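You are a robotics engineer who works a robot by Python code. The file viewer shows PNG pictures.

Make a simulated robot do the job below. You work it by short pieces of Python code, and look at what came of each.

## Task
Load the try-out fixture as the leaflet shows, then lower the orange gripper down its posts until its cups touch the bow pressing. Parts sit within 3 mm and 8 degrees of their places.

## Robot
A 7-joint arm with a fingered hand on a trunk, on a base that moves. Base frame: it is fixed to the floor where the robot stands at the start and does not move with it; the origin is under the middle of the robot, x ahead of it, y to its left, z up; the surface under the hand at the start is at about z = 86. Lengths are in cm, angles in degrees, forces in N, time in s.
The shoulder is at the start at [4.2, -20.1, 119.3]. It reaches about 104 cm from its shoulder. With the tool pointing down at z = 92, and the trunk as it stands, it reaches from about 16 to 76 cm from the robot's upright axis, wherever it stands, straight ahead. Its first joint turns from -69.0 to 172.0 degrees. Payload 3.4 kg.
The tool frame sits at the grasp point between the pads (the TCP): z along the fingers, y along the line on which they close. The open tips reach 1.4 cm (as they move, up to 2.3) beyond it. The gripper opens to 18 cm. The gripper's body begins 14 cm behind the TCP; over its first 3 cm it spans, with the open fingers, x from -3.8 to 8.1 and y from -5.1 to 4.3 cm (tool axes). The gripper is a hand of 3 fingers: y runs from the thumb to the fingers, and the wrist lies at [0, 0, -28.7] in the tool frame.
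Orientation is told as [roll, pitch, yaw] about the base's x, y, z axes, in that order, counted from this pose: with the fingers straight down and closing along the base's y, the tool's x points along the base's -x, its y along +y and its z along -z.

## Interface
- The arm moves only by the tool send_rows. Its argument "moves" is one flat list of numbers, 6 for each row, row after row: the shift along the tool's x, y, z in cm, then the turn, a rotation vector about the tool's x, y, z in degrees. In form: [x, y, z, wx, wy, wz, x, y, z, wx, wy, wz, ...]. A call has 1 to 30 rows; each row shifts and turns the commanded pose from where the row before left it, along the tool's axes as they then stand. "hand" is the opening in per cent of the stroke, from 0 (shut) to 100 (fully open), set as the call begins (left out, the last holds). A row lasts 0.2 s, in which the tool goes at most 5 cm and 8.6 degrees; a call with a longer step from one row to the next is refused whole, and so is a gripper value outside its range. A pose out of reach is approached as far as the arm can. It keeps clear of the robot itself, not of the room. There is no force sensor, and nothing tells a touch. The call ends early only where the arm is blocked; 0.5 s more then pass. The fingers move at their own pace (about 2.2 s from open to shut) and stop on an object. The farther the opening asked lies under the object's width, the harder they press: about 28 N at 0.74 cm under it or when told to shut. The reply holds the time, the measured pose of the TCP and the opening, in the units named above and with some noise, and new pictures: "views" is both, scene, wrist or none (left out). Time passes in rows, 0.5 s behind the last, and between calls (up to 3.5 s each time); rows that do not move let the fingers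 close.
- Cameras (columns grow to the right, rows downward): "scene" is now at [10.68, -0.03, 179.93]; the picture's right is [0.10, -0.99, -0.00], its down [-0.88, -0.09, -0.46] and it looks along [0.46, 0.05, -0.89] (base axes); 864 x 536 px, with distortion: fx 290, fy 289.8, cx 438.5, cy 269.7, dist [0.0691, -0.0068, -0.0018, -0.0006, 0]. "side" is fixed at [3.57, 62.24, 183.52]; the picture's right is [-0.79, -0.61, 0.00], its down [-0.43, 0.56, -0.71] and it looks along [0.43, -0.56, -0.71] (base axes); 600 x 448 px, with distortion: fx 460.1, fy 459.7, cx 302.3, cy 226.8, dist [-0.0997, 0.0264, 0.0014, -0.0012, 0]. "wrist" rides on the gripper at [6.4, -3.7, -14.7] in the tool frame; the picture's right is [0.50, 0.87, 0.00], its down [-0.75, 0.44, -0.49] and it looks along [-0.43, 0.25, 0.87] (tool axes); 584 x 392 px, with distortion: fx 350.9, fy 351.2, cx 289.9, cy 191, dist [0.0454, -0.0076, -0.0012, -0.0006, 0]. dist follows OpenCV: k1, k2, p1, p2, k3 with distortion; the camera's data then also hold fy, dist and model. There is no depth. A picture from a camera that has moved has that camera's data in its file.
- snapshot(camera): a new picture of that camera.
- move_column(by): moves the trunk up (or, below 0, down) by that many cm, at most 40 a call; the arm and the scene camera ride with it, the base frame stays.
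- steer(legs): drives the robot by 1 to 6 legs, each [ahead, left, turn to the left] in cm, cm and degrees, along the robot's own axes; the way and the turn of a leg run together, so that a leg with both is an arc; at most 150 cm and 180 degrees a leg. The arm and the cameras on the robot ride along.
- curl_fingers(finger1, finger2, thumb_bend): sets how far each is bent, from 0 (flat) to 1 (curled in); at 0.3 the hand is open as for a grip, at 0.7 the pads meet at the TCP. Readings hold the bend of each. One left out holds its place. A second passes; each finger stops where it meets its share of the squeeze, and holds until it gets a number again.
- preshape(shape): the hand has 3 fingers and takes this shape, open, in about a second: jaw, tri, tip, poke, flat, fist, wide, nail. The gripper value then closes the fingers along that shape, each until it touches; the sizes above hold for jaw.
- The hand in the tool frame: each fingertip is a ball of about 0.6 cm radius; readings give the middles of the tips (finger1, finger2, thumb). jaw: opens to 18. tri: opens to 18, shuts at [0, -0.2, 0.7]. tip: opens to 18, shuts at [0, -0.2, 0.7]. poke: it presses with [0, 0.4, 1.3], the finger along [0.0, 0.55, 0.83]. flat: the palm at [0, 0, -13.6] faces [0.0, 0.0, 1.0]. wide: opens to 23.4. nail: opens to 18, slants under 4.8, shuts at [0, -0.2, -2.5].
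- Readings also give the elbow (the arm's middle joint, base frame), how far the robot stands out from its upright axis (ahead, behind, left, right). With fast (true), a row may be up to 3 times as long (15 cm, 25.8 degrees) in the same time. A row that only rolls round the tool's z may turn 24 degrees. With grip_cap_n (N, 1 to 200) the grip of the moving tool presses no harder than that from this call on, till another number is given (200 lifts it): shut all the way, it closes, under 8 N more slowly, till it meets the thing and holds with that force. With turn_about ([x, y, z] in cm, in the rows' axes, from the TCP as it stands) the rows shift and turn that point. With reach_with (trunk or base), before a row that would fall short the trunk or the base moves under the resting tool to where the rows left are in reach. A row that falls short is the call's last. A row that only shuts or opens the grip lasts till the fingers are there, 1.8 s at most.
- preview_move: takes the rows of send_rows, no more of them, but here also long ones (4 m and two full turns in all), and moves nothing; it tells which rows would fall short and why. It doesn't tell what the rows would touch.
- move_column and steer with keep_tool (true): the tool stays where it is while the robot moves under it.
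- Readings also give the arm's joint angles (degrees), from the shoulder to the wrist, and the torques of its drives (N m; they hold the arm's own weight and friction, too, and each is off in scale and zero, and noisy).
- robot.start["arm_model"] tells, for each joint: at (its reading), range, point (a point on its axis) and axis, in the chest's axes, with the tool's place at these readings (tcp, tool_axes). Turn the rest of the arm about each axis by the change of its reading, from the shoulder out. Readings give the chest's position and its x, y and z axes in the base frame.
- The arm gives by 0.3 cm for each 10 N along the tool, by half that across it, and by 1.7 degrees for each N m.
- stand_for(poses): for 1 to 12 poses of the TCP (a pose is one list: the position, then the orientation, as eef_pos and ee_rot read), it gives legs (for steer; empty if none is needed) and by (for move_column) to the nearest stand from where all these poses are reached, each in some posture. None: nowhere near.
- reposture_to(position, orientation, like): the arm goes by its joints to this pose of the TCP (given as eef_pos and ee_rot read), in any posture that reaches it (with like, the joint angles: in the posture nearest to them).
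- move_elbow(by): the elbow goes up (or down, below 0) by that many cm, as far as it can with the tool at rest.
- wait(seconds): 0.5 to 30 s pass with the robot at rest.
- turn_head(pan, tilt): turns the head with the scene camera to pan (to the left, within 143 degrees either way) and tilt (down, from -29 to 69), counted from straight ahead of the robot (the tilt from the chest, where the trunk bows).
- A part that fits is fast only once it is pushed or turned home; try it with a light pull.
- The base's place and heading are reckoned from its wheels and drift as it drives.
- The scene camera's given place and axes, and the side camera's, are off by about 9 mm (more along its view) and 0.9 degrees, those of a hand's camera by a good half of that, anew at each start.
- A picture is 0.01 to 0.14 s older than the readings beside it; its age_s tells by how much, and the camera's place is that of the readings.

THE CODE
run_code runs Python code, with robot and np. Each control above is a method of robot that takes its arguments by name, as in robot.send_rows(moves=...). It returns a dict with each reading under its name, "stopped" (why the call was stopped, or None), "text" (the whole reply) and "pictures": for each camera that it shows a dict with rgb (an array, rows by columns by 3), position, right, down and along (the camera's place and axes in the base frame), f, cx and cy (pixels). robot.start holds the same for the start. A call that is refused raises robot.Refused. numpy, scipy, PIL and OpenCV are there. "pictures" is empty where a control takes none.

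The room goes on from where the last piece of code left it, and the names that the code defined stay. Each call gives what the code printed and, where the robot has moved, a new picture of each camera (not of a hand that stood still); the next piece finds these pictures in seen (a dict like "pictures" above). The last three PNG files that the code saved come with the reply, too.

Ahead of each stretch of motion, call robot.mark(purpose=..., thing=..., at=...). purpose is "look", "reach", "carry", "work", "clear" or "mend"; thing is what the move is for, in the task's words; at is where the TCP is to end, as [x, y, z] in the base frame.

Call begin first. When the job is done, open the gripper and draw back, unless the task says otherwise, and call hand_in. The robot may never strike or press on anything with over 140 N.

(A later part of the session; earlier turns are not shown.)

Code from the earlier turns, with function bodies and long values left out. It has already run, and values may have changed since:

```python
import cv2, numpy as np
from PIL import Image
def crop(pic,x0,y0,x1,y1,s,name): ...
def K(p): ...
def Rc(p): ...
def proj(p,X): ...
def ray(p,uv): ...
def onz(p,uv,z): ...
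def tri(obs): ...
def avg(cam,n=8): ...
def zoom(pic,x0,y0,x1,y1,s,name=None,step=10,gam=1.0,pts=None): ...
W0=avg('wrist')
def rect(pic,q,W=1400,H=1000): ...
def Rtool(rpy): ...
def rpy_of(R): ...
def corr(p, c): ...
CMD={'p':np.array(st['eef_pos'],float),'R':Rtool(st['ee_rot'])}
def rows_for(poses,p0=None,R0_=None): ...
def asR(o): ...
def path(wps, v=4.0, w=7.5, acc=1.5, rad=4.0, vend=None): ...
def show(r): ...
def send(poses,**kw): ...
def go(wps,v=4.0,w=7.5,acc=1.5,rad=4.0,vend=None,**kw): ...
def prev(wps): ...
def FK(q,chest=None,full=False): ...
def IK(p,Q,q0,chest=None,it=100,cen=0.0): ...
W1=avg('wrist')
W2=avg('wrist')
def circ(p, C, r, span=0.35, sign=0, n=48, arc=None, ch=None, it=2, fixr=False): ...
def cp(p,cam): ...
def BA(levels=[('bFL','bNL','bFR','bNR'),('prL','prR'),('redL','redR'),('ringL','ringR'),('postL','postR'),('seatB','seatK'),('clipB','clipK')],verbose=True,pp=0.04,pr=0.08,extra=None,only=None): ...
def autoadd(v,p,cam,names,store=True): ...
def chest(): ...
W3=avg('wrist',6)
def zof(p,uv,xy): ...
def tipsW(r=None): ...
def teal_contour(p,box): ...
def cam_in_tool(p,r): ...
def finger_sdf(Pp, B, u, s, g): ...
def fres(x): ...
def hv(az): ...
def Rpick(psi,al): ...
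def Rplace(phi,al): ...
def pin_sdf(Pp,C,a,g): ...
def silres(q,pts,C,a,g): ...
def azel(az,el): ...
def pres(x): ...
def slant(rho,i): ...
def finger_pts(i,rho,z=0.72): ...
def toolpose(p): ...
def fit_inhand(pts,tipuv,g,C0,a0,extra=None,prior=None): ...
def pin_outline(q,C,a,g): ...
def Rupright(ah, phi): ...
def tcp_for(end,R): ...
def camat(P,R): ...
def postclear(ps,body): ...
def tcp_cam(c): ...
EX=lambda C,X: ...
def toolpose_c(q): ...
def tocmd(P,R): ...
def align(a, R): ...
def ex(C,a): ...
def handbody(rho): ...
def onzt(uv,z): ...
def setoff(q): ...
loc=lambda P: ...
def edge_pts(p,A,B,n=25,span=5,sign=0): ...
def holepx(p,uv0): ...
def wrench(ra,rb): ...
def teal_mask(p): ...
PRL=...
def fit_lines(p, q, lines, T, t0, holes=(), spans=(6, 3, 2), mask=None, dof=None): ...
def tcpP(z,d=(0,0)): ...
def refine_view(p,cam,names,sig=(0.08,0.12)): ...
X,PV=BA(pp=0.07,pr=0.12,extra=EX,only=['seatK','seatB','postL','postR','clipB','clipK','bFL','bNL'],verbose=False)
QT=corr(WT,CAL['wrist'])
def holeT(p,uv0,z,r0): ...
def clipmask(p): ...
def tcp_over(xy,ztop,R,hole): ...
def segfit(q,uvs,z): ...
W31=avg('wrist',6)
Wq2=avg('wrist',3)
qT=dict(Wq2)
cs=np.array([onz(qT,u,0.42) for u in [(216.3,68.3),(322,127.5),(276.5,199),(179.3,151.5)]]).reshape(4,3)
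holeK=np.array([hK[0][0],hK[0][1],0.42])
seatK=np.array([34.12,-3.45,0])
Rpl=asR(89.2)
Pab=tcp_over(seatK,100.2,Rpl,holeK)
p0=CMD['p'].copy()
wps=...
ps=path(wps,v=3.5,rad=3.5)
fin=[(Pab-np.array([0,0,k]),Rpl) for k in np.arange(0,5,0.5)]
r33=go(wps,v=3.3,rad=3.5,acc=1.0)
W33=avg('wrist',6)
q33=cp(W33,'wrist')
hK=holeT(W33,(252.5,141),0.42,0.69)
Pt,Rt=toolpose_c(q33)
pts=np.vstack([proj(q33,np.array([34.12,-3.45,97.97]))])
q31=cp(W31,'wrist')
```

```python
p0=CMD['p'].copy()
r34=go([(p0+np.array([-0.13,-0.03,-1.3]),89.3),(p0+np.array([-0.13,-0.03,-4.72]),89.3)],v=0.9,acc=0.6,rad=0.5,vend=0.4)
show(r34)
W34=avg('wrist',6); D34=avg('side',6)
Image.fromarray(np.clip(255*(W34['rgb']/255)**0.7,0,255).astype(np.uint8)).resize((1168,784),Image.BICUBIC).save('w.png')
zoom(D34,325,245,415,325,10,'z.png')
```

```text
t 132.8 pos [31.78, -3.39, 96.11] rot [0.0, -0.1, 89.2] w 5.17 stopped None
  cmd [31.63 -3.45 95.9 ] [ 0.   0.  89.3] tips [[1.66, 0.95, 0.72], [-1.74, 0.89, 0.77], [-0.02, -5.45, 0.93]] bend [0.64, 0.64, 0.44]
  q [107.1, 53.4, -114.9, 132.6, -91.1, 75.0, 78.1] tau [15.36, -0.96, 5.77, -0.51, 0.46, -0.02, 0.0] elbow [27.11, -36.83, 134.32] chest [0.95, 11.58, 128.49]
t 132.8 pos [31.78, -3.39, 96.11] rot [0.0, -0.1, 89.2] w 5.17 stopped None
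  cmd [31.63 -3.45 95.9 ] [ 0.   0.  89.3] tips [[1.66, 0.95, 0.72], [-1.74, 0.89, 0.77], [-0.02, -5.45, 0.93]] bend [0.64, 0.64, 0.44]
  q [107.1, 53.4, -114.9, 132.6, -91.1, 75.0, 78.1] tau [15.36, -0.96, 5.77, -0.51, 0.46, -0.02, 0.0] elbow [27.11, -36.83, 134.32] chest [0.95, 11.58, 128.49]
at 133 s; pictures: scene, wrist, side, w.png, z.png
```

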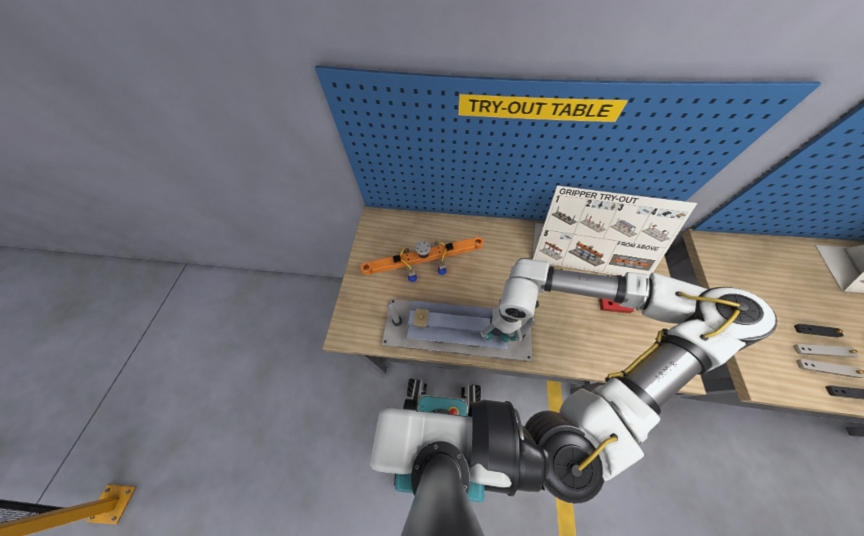

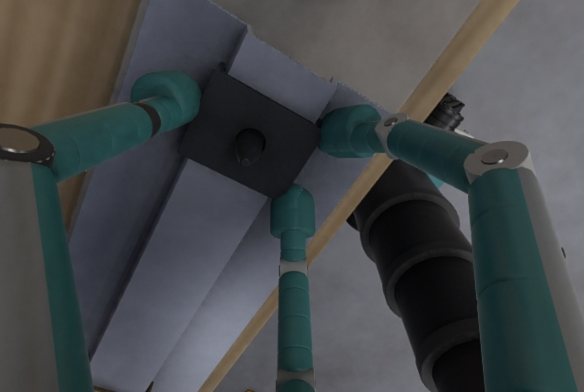

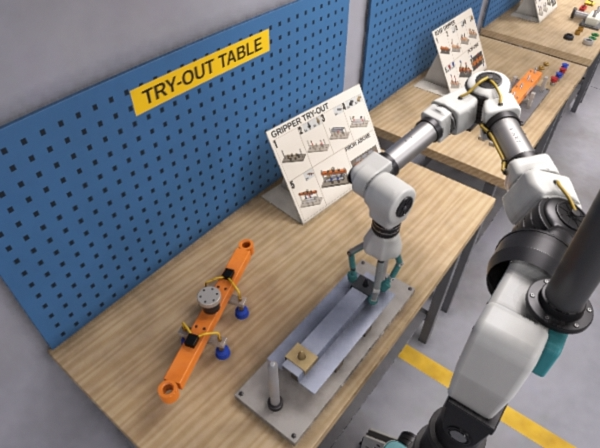

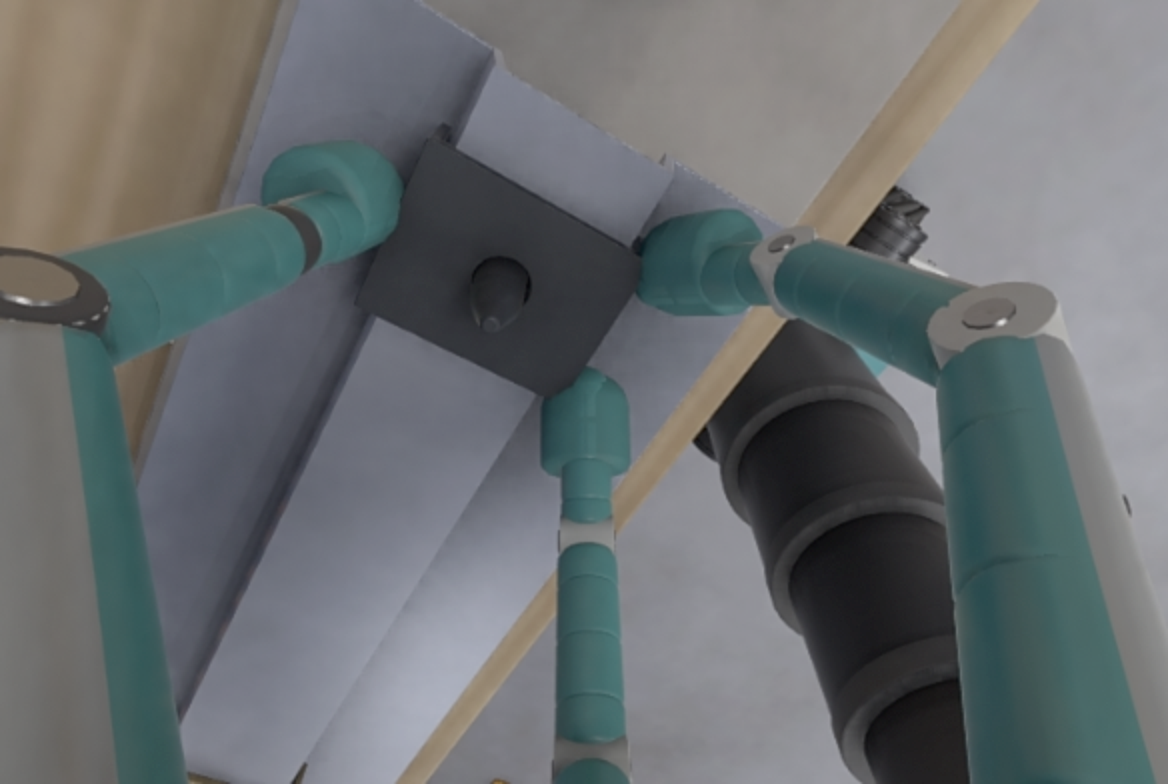

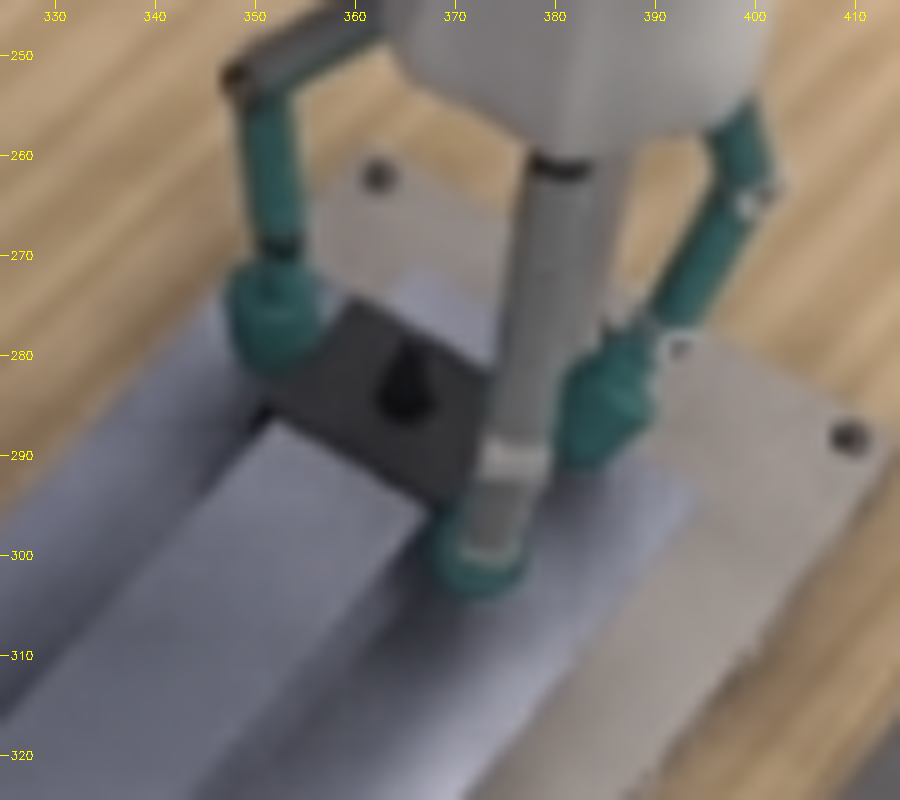

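```python
S35=avg('scene',12); D35=avg('side',12)
zoom(S35,352,225,492,295,12,'s.png',step=10)
zoom(D35,145,230,275,410,6,'d.png',step=10)
ims=[np.clip(w['rgb'],0,255).astype(np.uint8) for w in (W0,W1,W2,W3)]
Image.fromarray(np.vstack([np.hstack(ims[:2]),np.hstack(ims[2:])])).resize((1752,1176),Image.BICUBIC).save('w.png')
```

```text
at 133 s; pictures: s.png, d.png, w.png
```

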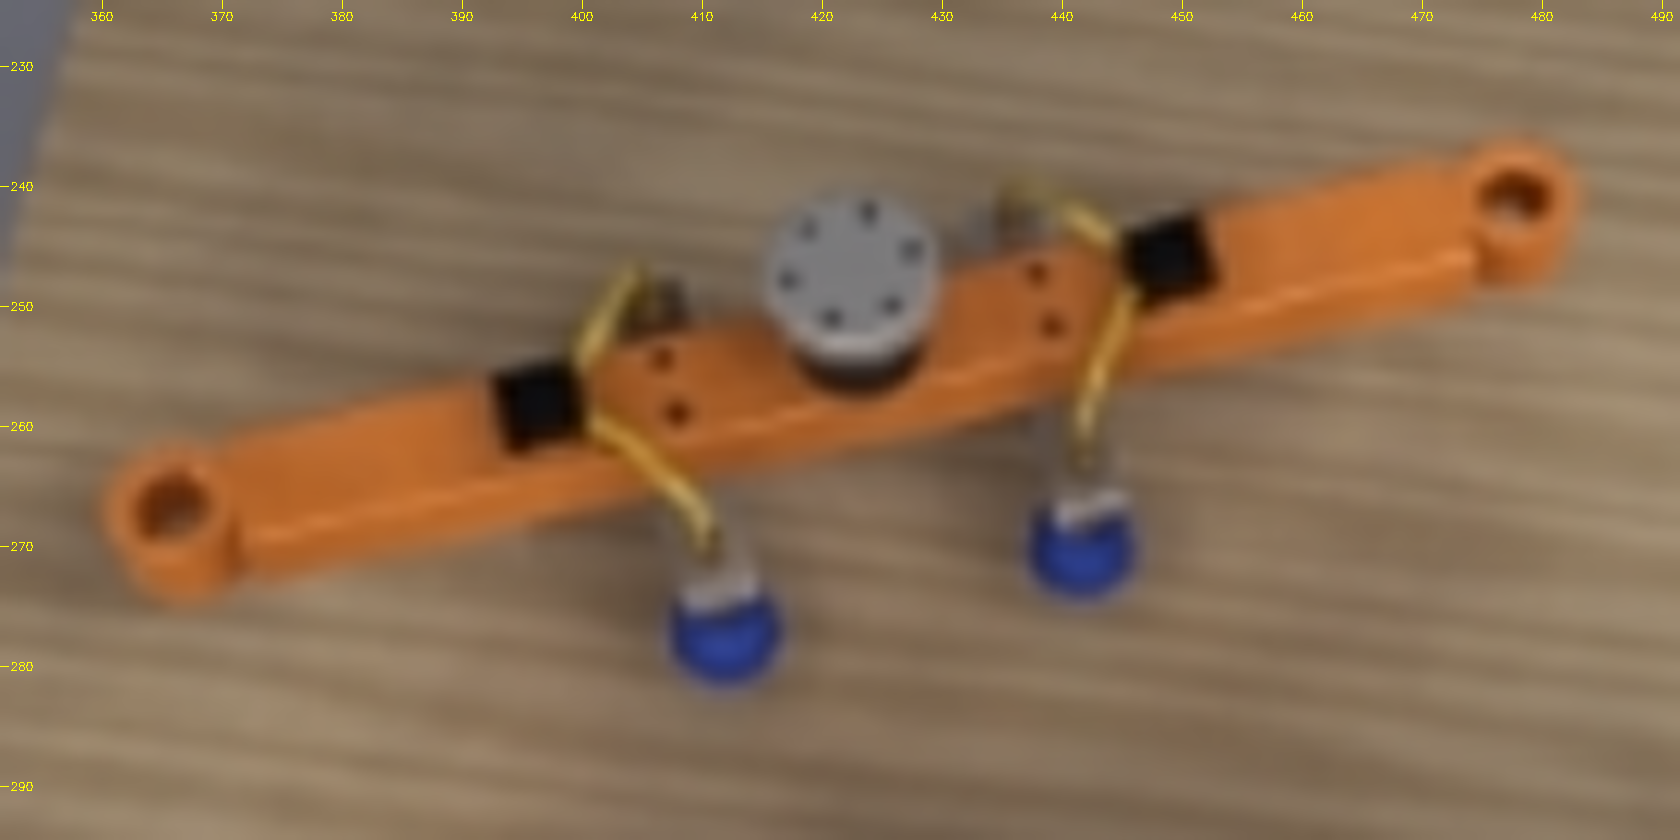

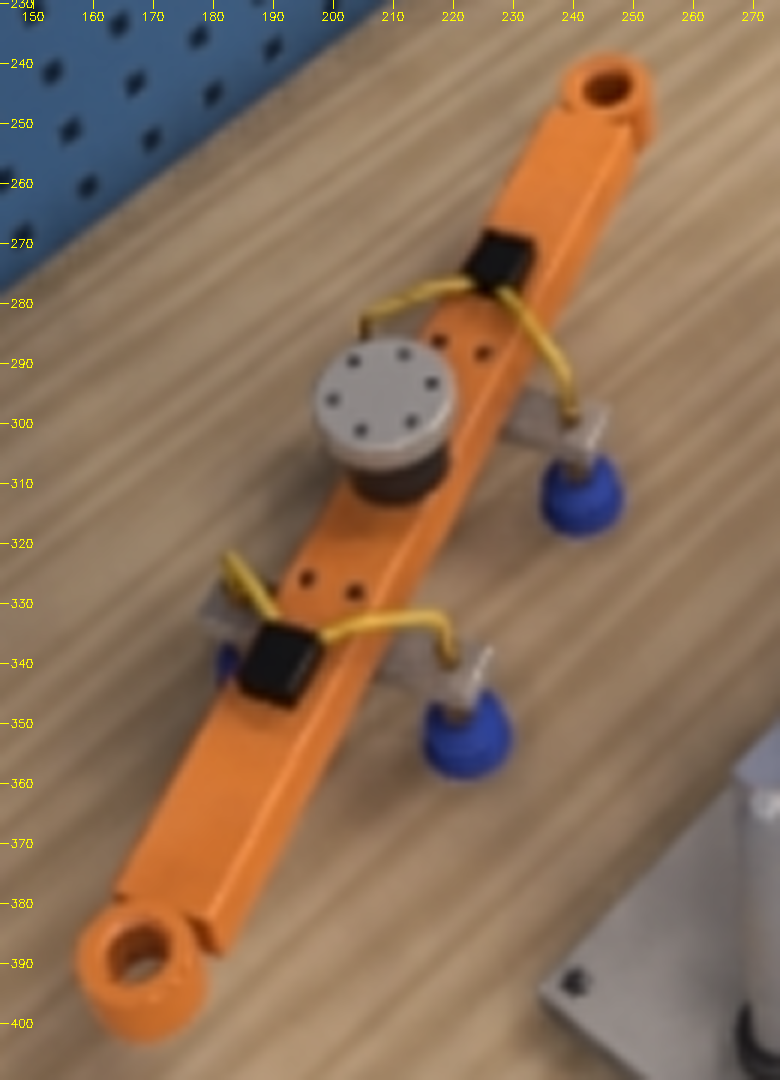

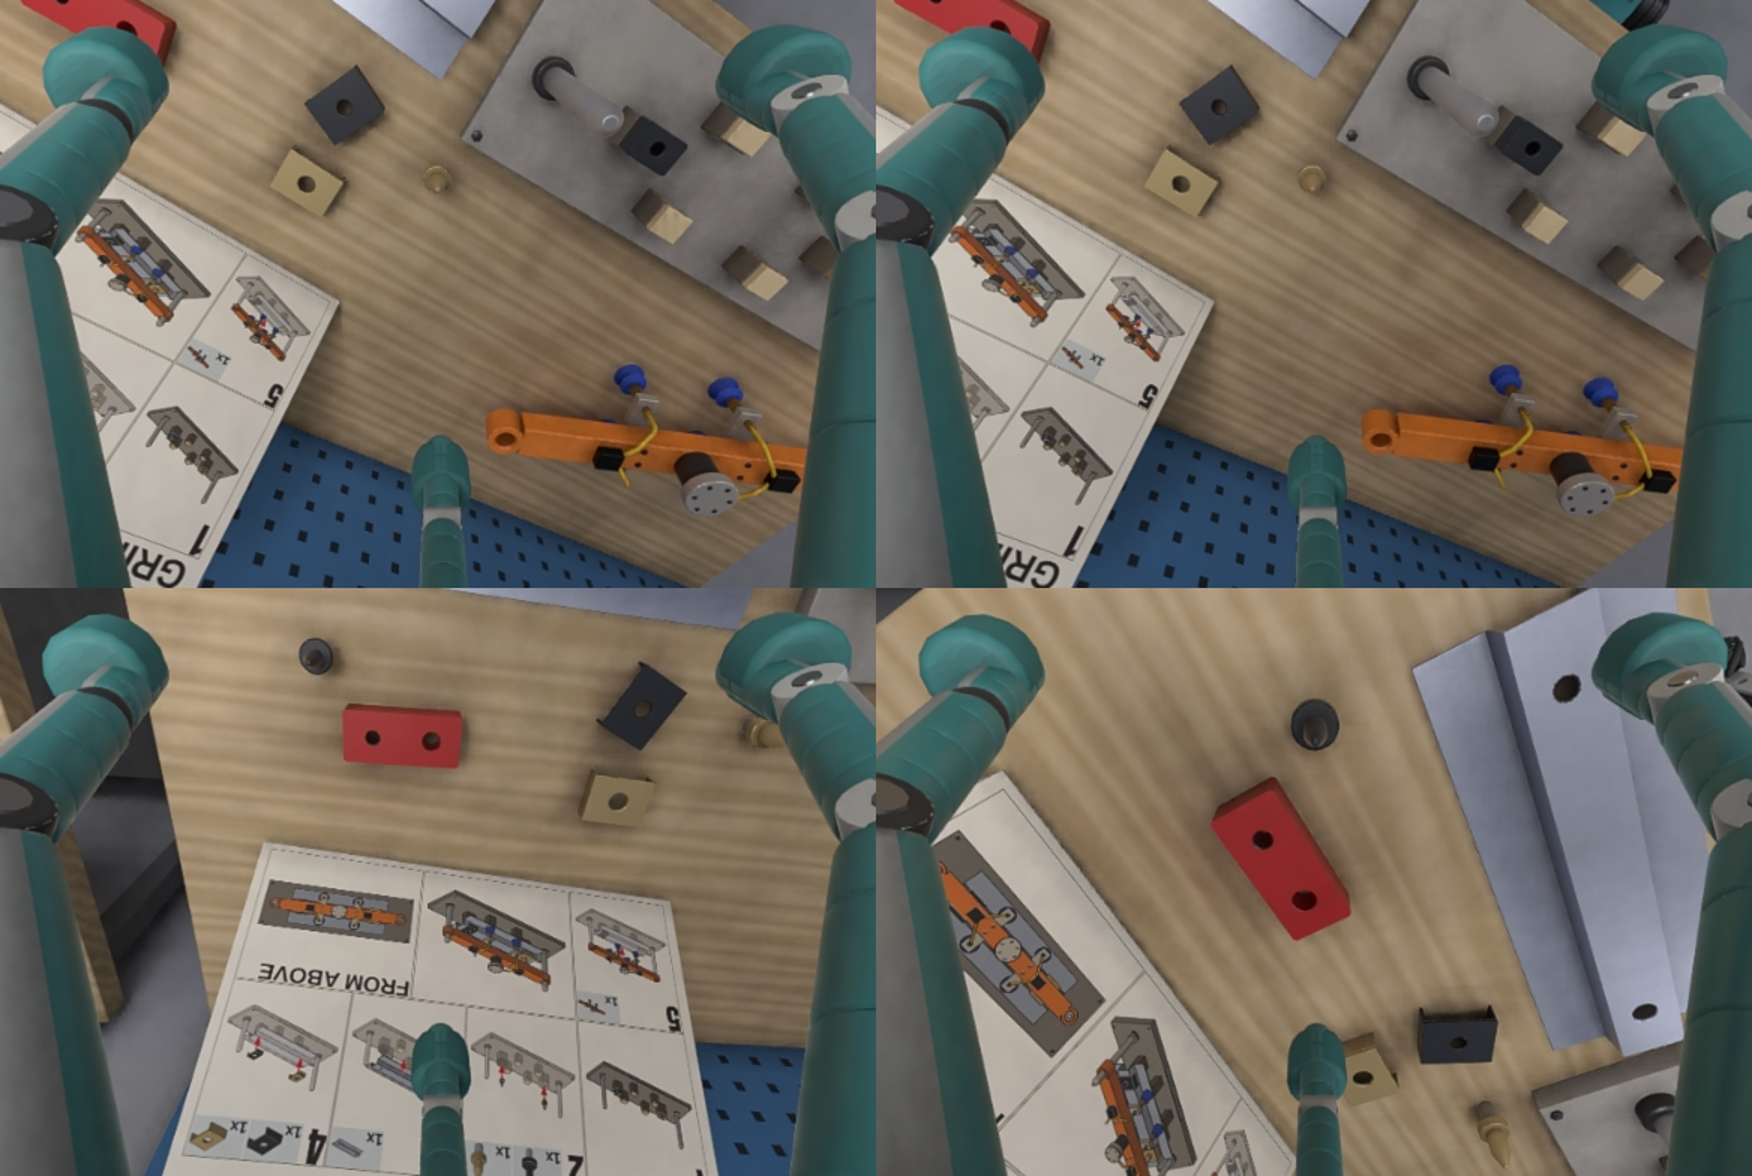

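```python
s35=refine_view(S35,'scene',['bFL','bNL','bFR','bNR']); d35=refine_view(D35,'side',['bFL','bNL','bFR','bNR'])
w0=cp(W0,'wrist')
zoom(W0,315,235,545,355,8,'w.png',step=10)
ft={'fl':((422.6,246.5),(208.6,294.8)),
 'b1':((406.7,254.3),(195.7,326)),'b2':((408,258.9),(203.6,328.2)),'b3':((437.9,247.2),(217.7,286.4)),'b4':((439.2,251.7),(225.2,288.4)),
 'rL':((365.8,266.7),(167.8,388.4)),'rR':((477.8,241.0),(245.7,244.2)),
 'cupL':((412,277),(222.3,352.5)),'cupR':((441.7,270),(241.5,312.5))}
for k,(a,b) in ft.items():
    print(k,tri([(s35,a),(d35,b)]))
for q,nm in ((s35,'s'),(d35,'d'),(w0,'w')):
    for n in ('ringL','ringR'):
        try:
            print(nm,n,'inner',circ(q,X[n],1.05,span=0.4)[:3],'outer',circ(q,X[n],2.0,span=0.4)[:3])
        except Exception as e: print(nm,n,e)
```

```text
scene ['bFL', 'bNL', 'bFR', 'bNR'] [ 0.    0.02  0.01 -0.05 -0.01 -0.03] rms 1.81
side ['bFL', 'bNL', 'bFR', 'bNR'] [-0.01 -0.01 -0.    0.01 -0.    0.07] rms 0.38
fl (array([59.32448451, 23.85225072, 99.57492269]), [array([-0. , -0.1]), array([0.1, 0.1])])
b1 (array([58.13281732, 29.92155628, 95.12365359]), [array([-0. , -0.2]), array([0.3, 0.2])])
b2 (array([56.3247474 , 29.1774571 , 95.01701199]), [array([-0. , -0.3]), array([0.3, 0.3])])
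b3 (array([62.30947381, 18.66908752, 95.12574769]), [array([-0. , -0.2]), array([0.2, 0.2])])
b4 (array([60.40693335, 17.98835506, 95.13956957]), [array([ 0. , -0.2]), array([0.3, 0.2])])
rL (array([51.67168933, 44.00401405, 94.84040304]), [array([ 0. , -0.2]), array([0.3, 0.2])])
rR (array([66.66512927,  3.81963109, 94.90561499]), [array([ 0. , -0.3]), array([0.3, 0.3])])
cupL (array([53.07120324, 28.00624325, 86.36494686]), [array([ 0. , -0.1]), array([0.1, 0.1])])
cupR (array([57.22782641, 16.73067218, 86.48327733]), [array([ 0. , -0.2]), array([0.2, 0.2])])
s ringL inner (array([51.54853235, 43.99214249, 94.84493629]), np.float64(1.0850518936362796), np.float64(0.07456055760300373)) outer (array([51.94666498, 44.21038852, 94.84493629]), np.float64(1.7083699873438523), np.float64(0.041786993780080994))
s ringR inner (array([66.65729785,  3.79180094, 94.85266015]), np.float64(0.9344640907479133), np.float64(0.05860838763676196)) outer (array([66.76188903,  3.68523427, 94.85266015]), np.float64(1.9461279923588057), np.float64(0.06257050754988414))
d ringL inner (array([51.74347714, 44.08514722, 94.84493629]), np.float64(1.0731783591858812), np.float64(0.027448961362200763)) outer (array([51.8612297 , 44.09110793, 94.84493629]), np.float64(2.0005133420308723), np.float64(0.041169547122971495))
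d ringR inner (array([66.80228001,  3.84624087, 94.85266015]), np.float64(1.045865430346425), np.float64(0.03365568048454115)) outer (array([66.98950629,  3.62626761, 94.85266015]), np.float64(1.9061095108103094), np.float64(0.05323278076782534))
w ringL inner (array([51.86052045, 43.70601328, 94.84493629]), np.float64(0.8604573984695865), np.float64(0.055102047234337426)) outer (array([51.38744612, 44.24992204, 94.84493629]), np.float64(2.115239897284849), np.float64(0.12670520134555263))
w ringR inner (array([66.49857404,  3.44363033, 94.85266015]), np.float64(1.0396608764154374), np.float64(0.03424310664878982)) outer (array([66.64815593,  3.62983141, 94.85266015]), np.float64(2.0312712193275115), np.float64(0.0374422000951693))
at 133 s; pictures: w.png
```

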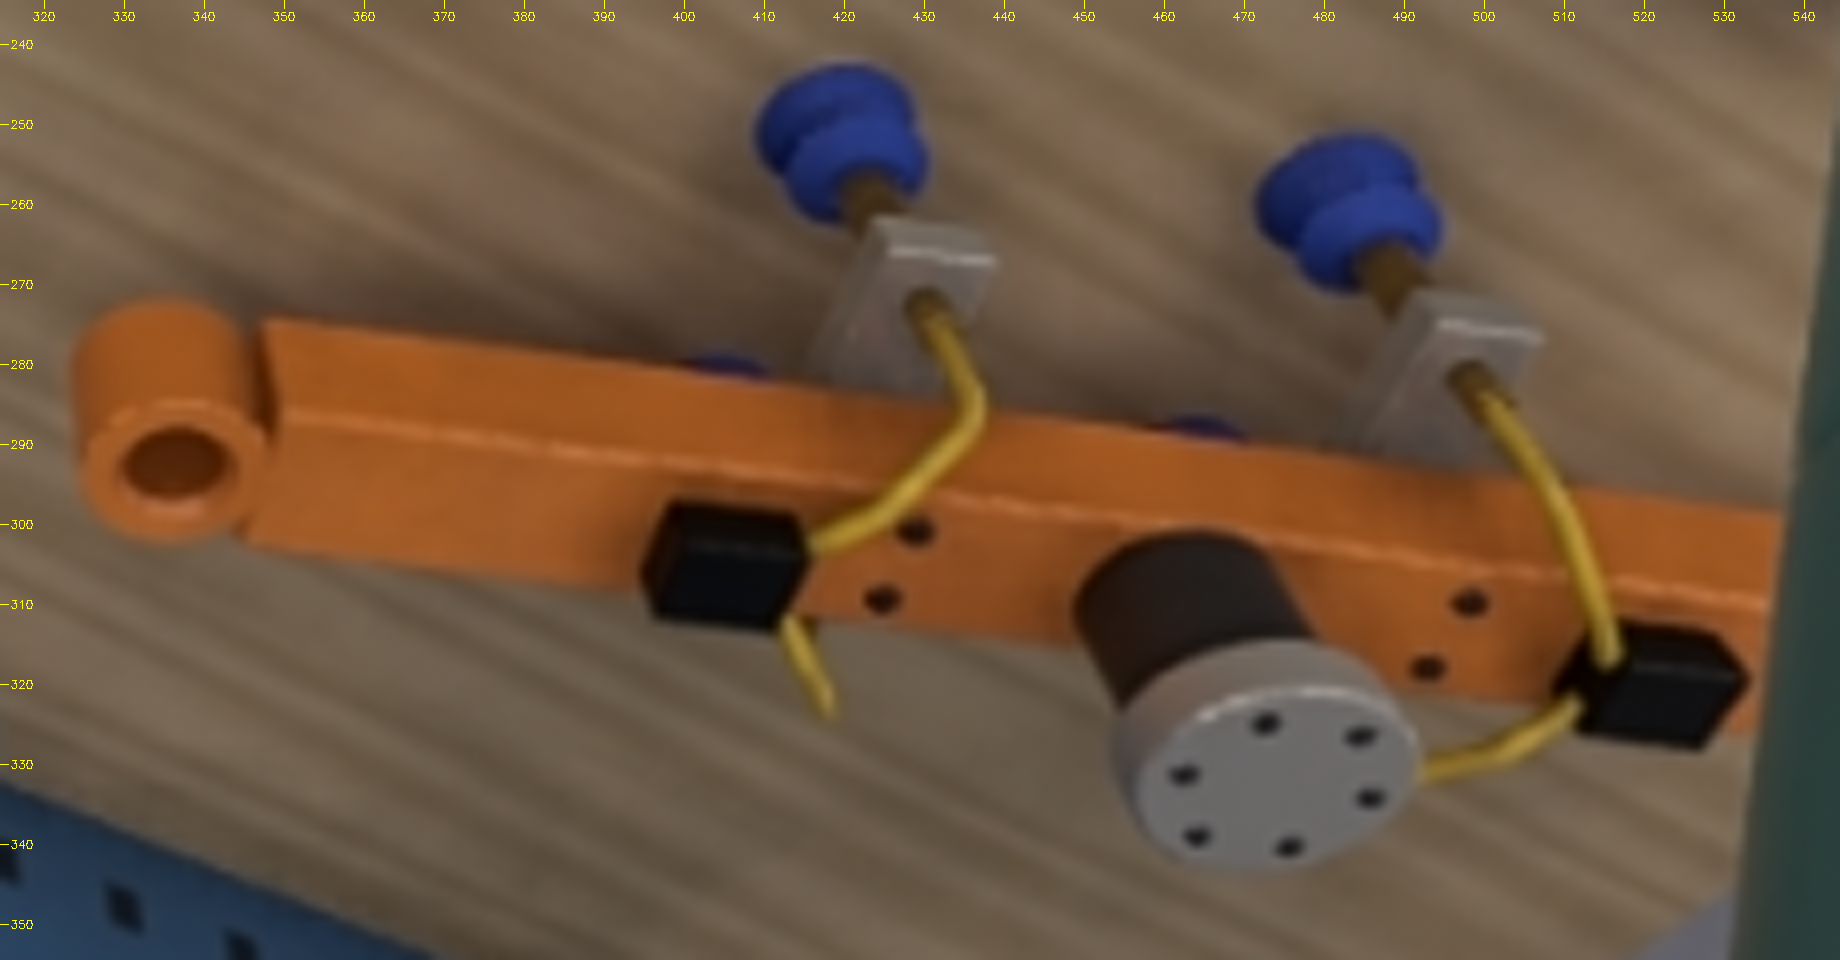

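```python
p0=CMD['p'].copy()
cG=np.array([59.27,23.87,0]); azG=110.5
PgG=cG+np.array([0,0,97.4])
wps=[(p0+np.array([0,0,5.0]),89.3),(np.array([44,10,105]),100),(PgG+np.array([-0.1,0.05,6.3]),azG)]
ps=path(wps,v=4.0,rad=3.0)
print(len(ps),postclear(ps,handbody(4.3)))
print(prev(wps+[(PgG,azG),(PgG+np.array([0,0,16]),azG),(np.array([34.23,9.06,113.4]),89.55),(np.array([34.23,9.06,104.2]),89.55)][:1])['text'])
robot.mark(purpose='clear',thing='black saddle',at=list(np.round(p0+np.array([0,0,5.0]),1)))
r=robot.curl_fingers(finger1=0.56,finger2=0.56,thumb_bend=0.43)
show(r)
Wq=avg('wrist',4)
Image.fromarray(np.clip(255*(Wq['rgb']/255)**0.7,0,255).astype(np.uint8)).resize((1168,784),Image.BICUBIC).save('w.png')
```

```text
14 5.244566711829122
every row is in reach
fingertips at the last pose, as now bent (base frame): [[59.1, 22.0, 96.7], [57.9, 25.3, 96.6], [64.5, 25.8, 96.5]]
every row is in reach
fingertips at the last pose, as now bent (base frame): [[59.1, 22.0, 96.7], [57.9, 25.3, 96.6], [64.5, 25.8, 96.5]]
t 134.0 pos [31.8, -3.35, 96.04] rot [0.1, -0.1, 89.2] w 7.63 stopped None
  cmd [31.63 -3.45 95.9 ] [ 0.   0.  89.3] tips [[3.29, 1.87, 0.68], [-3.17, 1.81, 0.82], [0.03, -6.58, 0.76]] bend [0.56, 0.56, 0.43]
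  q [107.0, 53.4, -114.9, 132.5, -91.1, 74.9, 78.1] tau [16.53, -1.75, 6.42, -0.8, 0.57, 0.08, -0.02] elbow [27.11, -36.83, 134.32] chest [0.96, 11.58, 128.48]
at 134 s; pictures: scene, wrist, side, w.png
```

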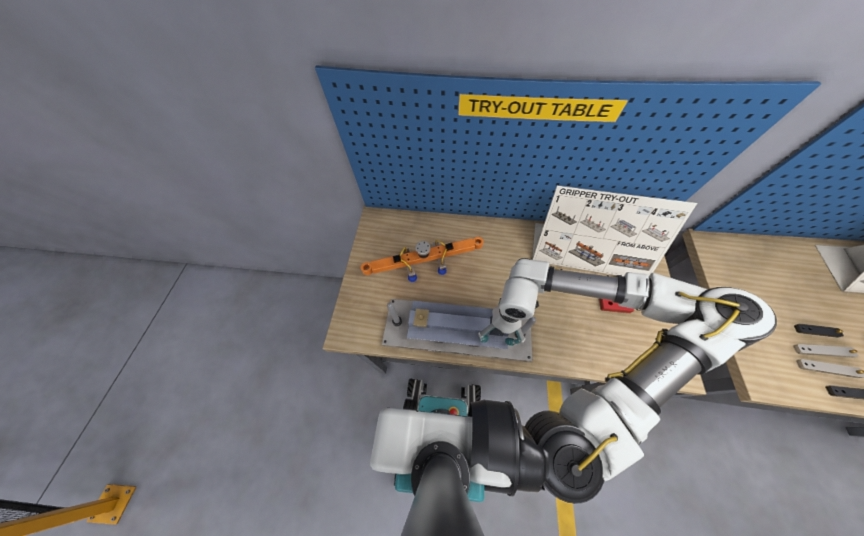

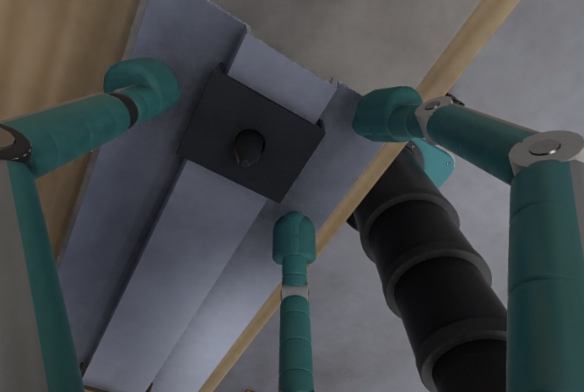

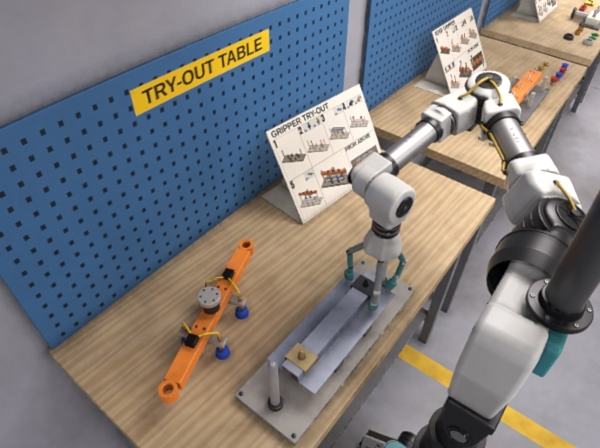

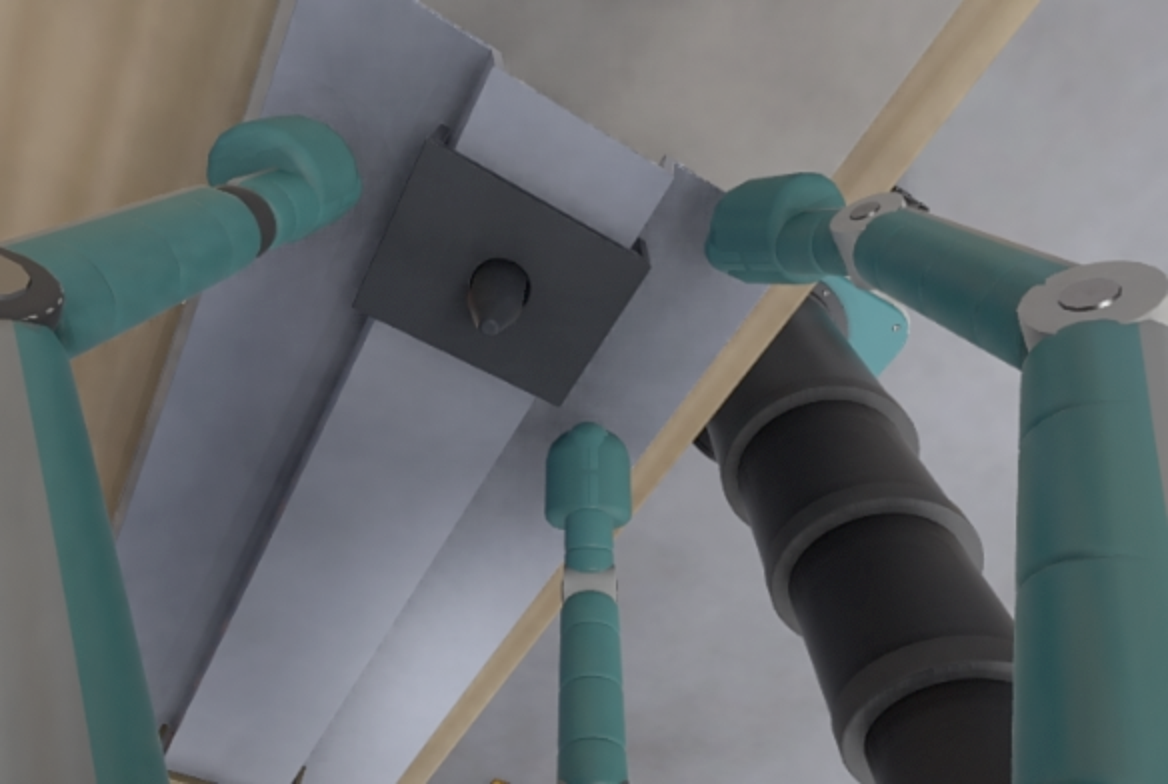

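```python
robot.mark(purpose='reach',thing='orange gripper',at=list(np.round(PgG,1)))
r36=go(wps,v=4.0,rad=3.0)
show(r36)
W36=avg('wrist',8); D36=avg('side',8); S36=avg('scene',6)
q36=cp(W36,'wrist'); setoff(q36)
Image.fromarray(np.clip(255*(W36['rgb']/255)**0.8,0,255).astype(np.uint8)).resize((1752,1176),Image.BICUBIC).save('w.png')
zoom(D36,260,230,420,410,6,'z.png')
```

```text
t 137.6 pos [59.26, 23.85, 103.81] rot [-0.1, 0.0, 110.6] w 7.69 stopped None
  cmd [ 59.17  23.92 103.7 ] [  0.    0.  110.5] tips [[3.29, 1.87, 0.68], [-3.17, 1.81, 0.82], [-0.05, -6.75, 0.71]] bend [0.56, 0.56, 0.42]
  q [101.9, 2.5, -103.7, 58.2, -74.0, 84.7, 33.1] tau [27.52, 2.6, 7.14, -3.05, 0.55, -0.02, -0.02] elbow [40.37, -6.29, 135.32] chest [1.1, 11.96, 128.6]
t 137.6 pos [59.26, 23.85, 103.81] rot [-0.1, 0.0, 110.6] w 7.69 stopped None
  cmd [ 59.17  23.92 103.7 ] [  0.    0.  110.5] tips [[3.29, 1.87, 0.68], [-3.17, 1.81, 0.82], [-0.05, -6.75, 0.71]] bend [0.56, 0.56, 0.42]
  q [101.9, 2.5, -103.7, 58.2, -74.0, 84.7, 33.1] tau [27.52, 2.6, 7.14, -3.05, 0.55, -0.02, -0.02] elbow [40.37, -6.29, 135.32] chest [1.1, 11.96, 128.6]
meas [ 59.29  23.87 103.82] [6.0000e-02 1.5000e-01 1.1065e+02] off [-0.12  0.05 -0.12]
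at 138 s; pictures: scene, wrist, side, w.png, z.png
```

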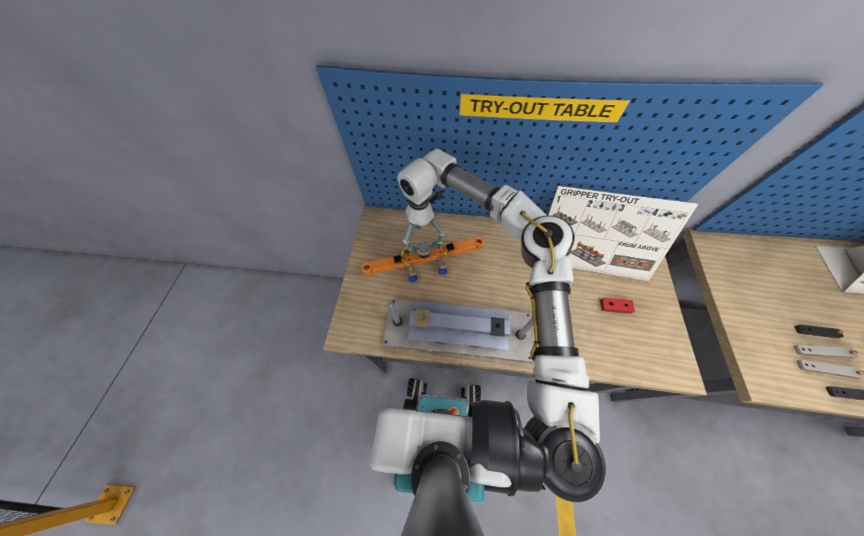

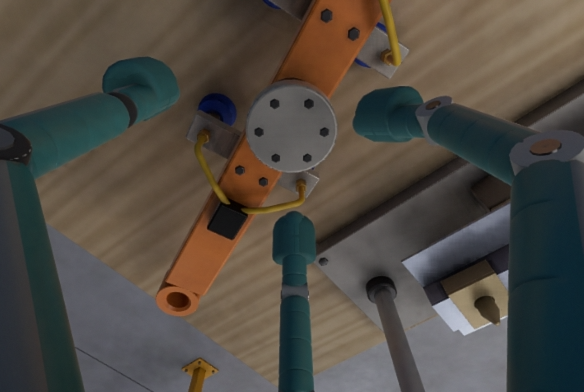

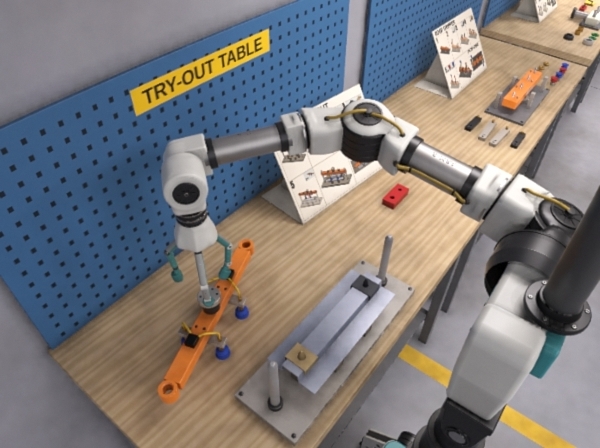

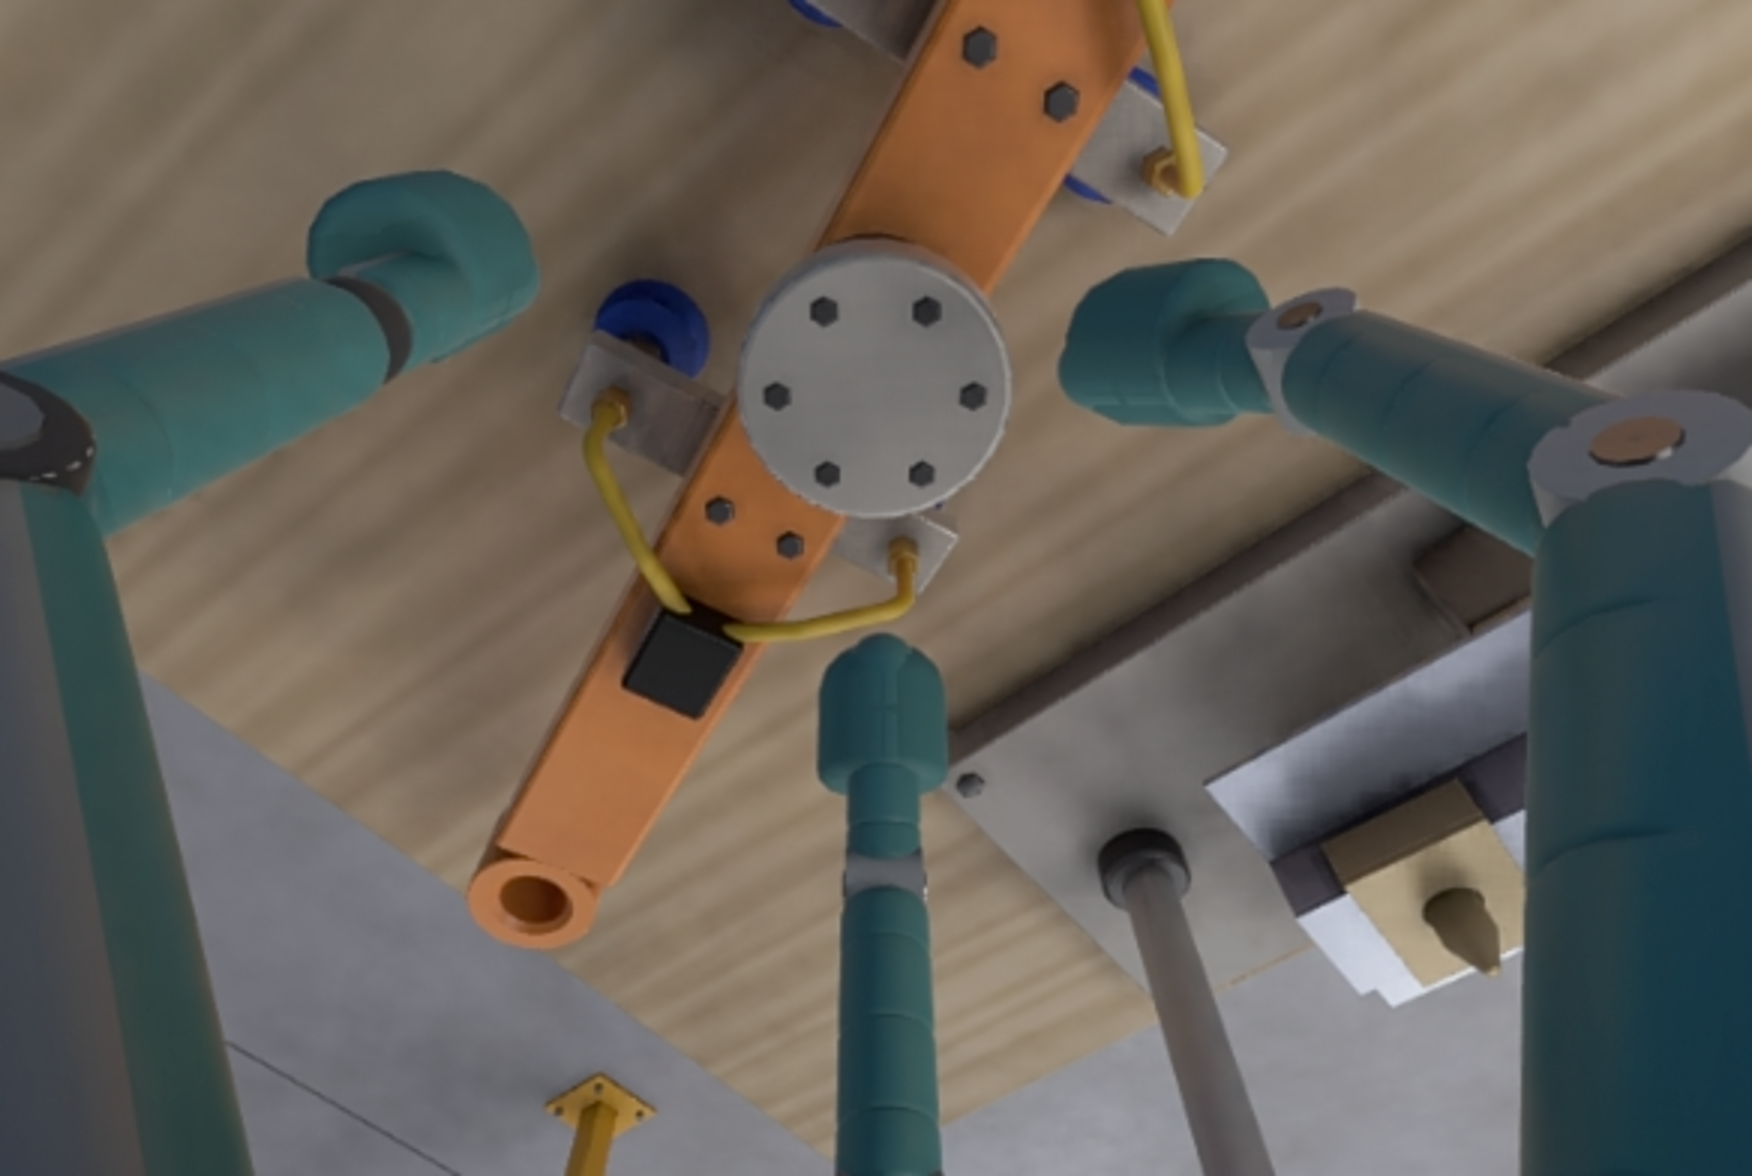

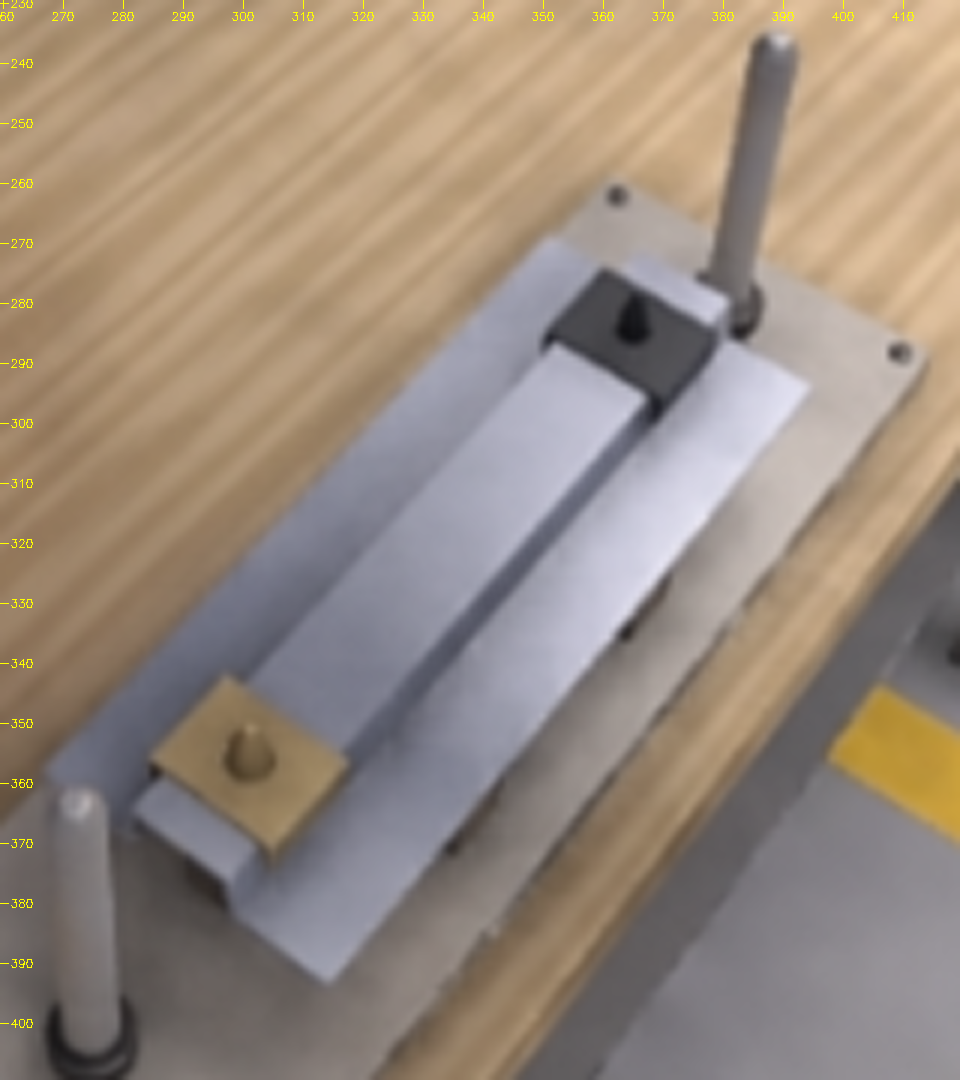

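```python
def blob(pic,uv,R=7,sign=-1):
    g=pic['rgb'].astype(float); g=g[...,0]
    u,v=uv
    for it in range(3):
        yy,xx=np.mgrid[int(v)-R-2:int(v)+R+3,int(u)-R-2:int(u)+R+3]
        ok=(yy>=0)&(xx>=0)&(yy<g.shape[0])&(xx<g.shape[1])
        val=g[np.clip(yy,0,g.shape[0]-1),np.clip(xx,0,g.shape[1]-1)]
        d=np.hypot(xx-u,yy-v)
        bg=np.median(val[(d>R-1)&(d<R+1.5)&ok]); fg=np.median(val[(d<max(1.2,R*0.3))&ok])
        w=np.clip(((bg-val)/(bg-fg)-0.25)/0.5,0,1)*(d<R)*ok
        u,v=(w*xx).sum()/w.sum(),(w*yy).sum()/w.sum()
    return np.array([u,v])
fb=[blob(W36,((a-1)/3,(b-1)/3)) for a,b in [(823,312),(926,311),(972,396),(921,474),(826,474),(776,396)]]
bb=[blob(W36,((a-1)/3,(b-1)/3),R=8) for a,b in [(719,511),(790,545),(979,47),(1060,102)]]
sb=[blob(S35,u,R=2) for u in [(406.7,254.3),(408,258.9),(437.9,247.2),(439.2,251.7)]]
db=[blob(D35,u,R=3) for u in [(195.7,326),(203.6,328.2),(217.7,286.4),(225.2,288.4)]]
for i in range(4): print(tri([(q36,bb[i]),(s35,sb[i]),(d35,db[i])]))
for z in (99.3,99.5,99.7):
    F=np.array([onz(q36,u,z) for u in fb]).reshape(6,3); print(z,F.mean(0),np.linalg.norm(F-F.mean(0),axis=1))
print(circ(q36,np.array([59.3,23.87,99.35]),2.6,span=0.3)[:3])
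print('ring outer',circ(q36,np.array([51.7,44.0,94.95]),2.0,span=0.3)[:3])
print('ring inner',circ(q36,np.array([51.7,44.0,94.95]),1.05,span=0.25)[:3])
zoom(W36,145,270,215,325,14,'z.png',step=5)
zoom(W36,240,65,345,180,9,'z2.png',step=5)
```

```text
(array([58.341886  , 29.92894707, 95.05234059]), [array([-1.1,  1.2]), array([0.5, 0.3]), array([-0.4, -0. ])])
(array([56.39575657, 29.17373559, 94.87073139]), [array([0.1, 0.4]), array([ 0.2, -0.2]), array([0.1, 0.4])])
(array([62.49649445, 18.69003577, 95.02473986]), [array([-0.5,  1.1]), array([0.2, 0.1]), array([-0.2, -0. ])])
(array([60.59912107, 17.92307017, 94.89845687]), [array([0.2, 0.7]), array([ 0.2, -0.2]), array([-0. ,  0.3])])
99.3 [59.42248654 23.92701558 99.3       ] [1.9131652  1.91466815 1.91489611 1.91154969 1.91181485 1.91229063]
99.5 [59.48020132 23.88237453 99.5       ] [1.89364107 1.89512868 1.89535432 1.89204205 1.8923045  1.89277543]
99.7 [59.53791611 23.83773348 99.7       ] [1.87411694 1.87558921 1.87581252 1.8725344  1.87279415 1.87326022]
(array([59.41872129, 23.91793153, 99.35      ]), np.float64(2.631043672271317), np.float64(0.010146770711390918))
ring outer (array([51.98081719, 43.87389954, 94.95      ]), np.float64(1.9538966903791886), np.float64(0.018057852050311518))
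ring inner (array([51.88252272, 43.84628811, 94.95      ]), np.float64(1.1889491358344808), np.float64(0.021315830454560536))
at 138 s; pictures: z.png, z2.png
```

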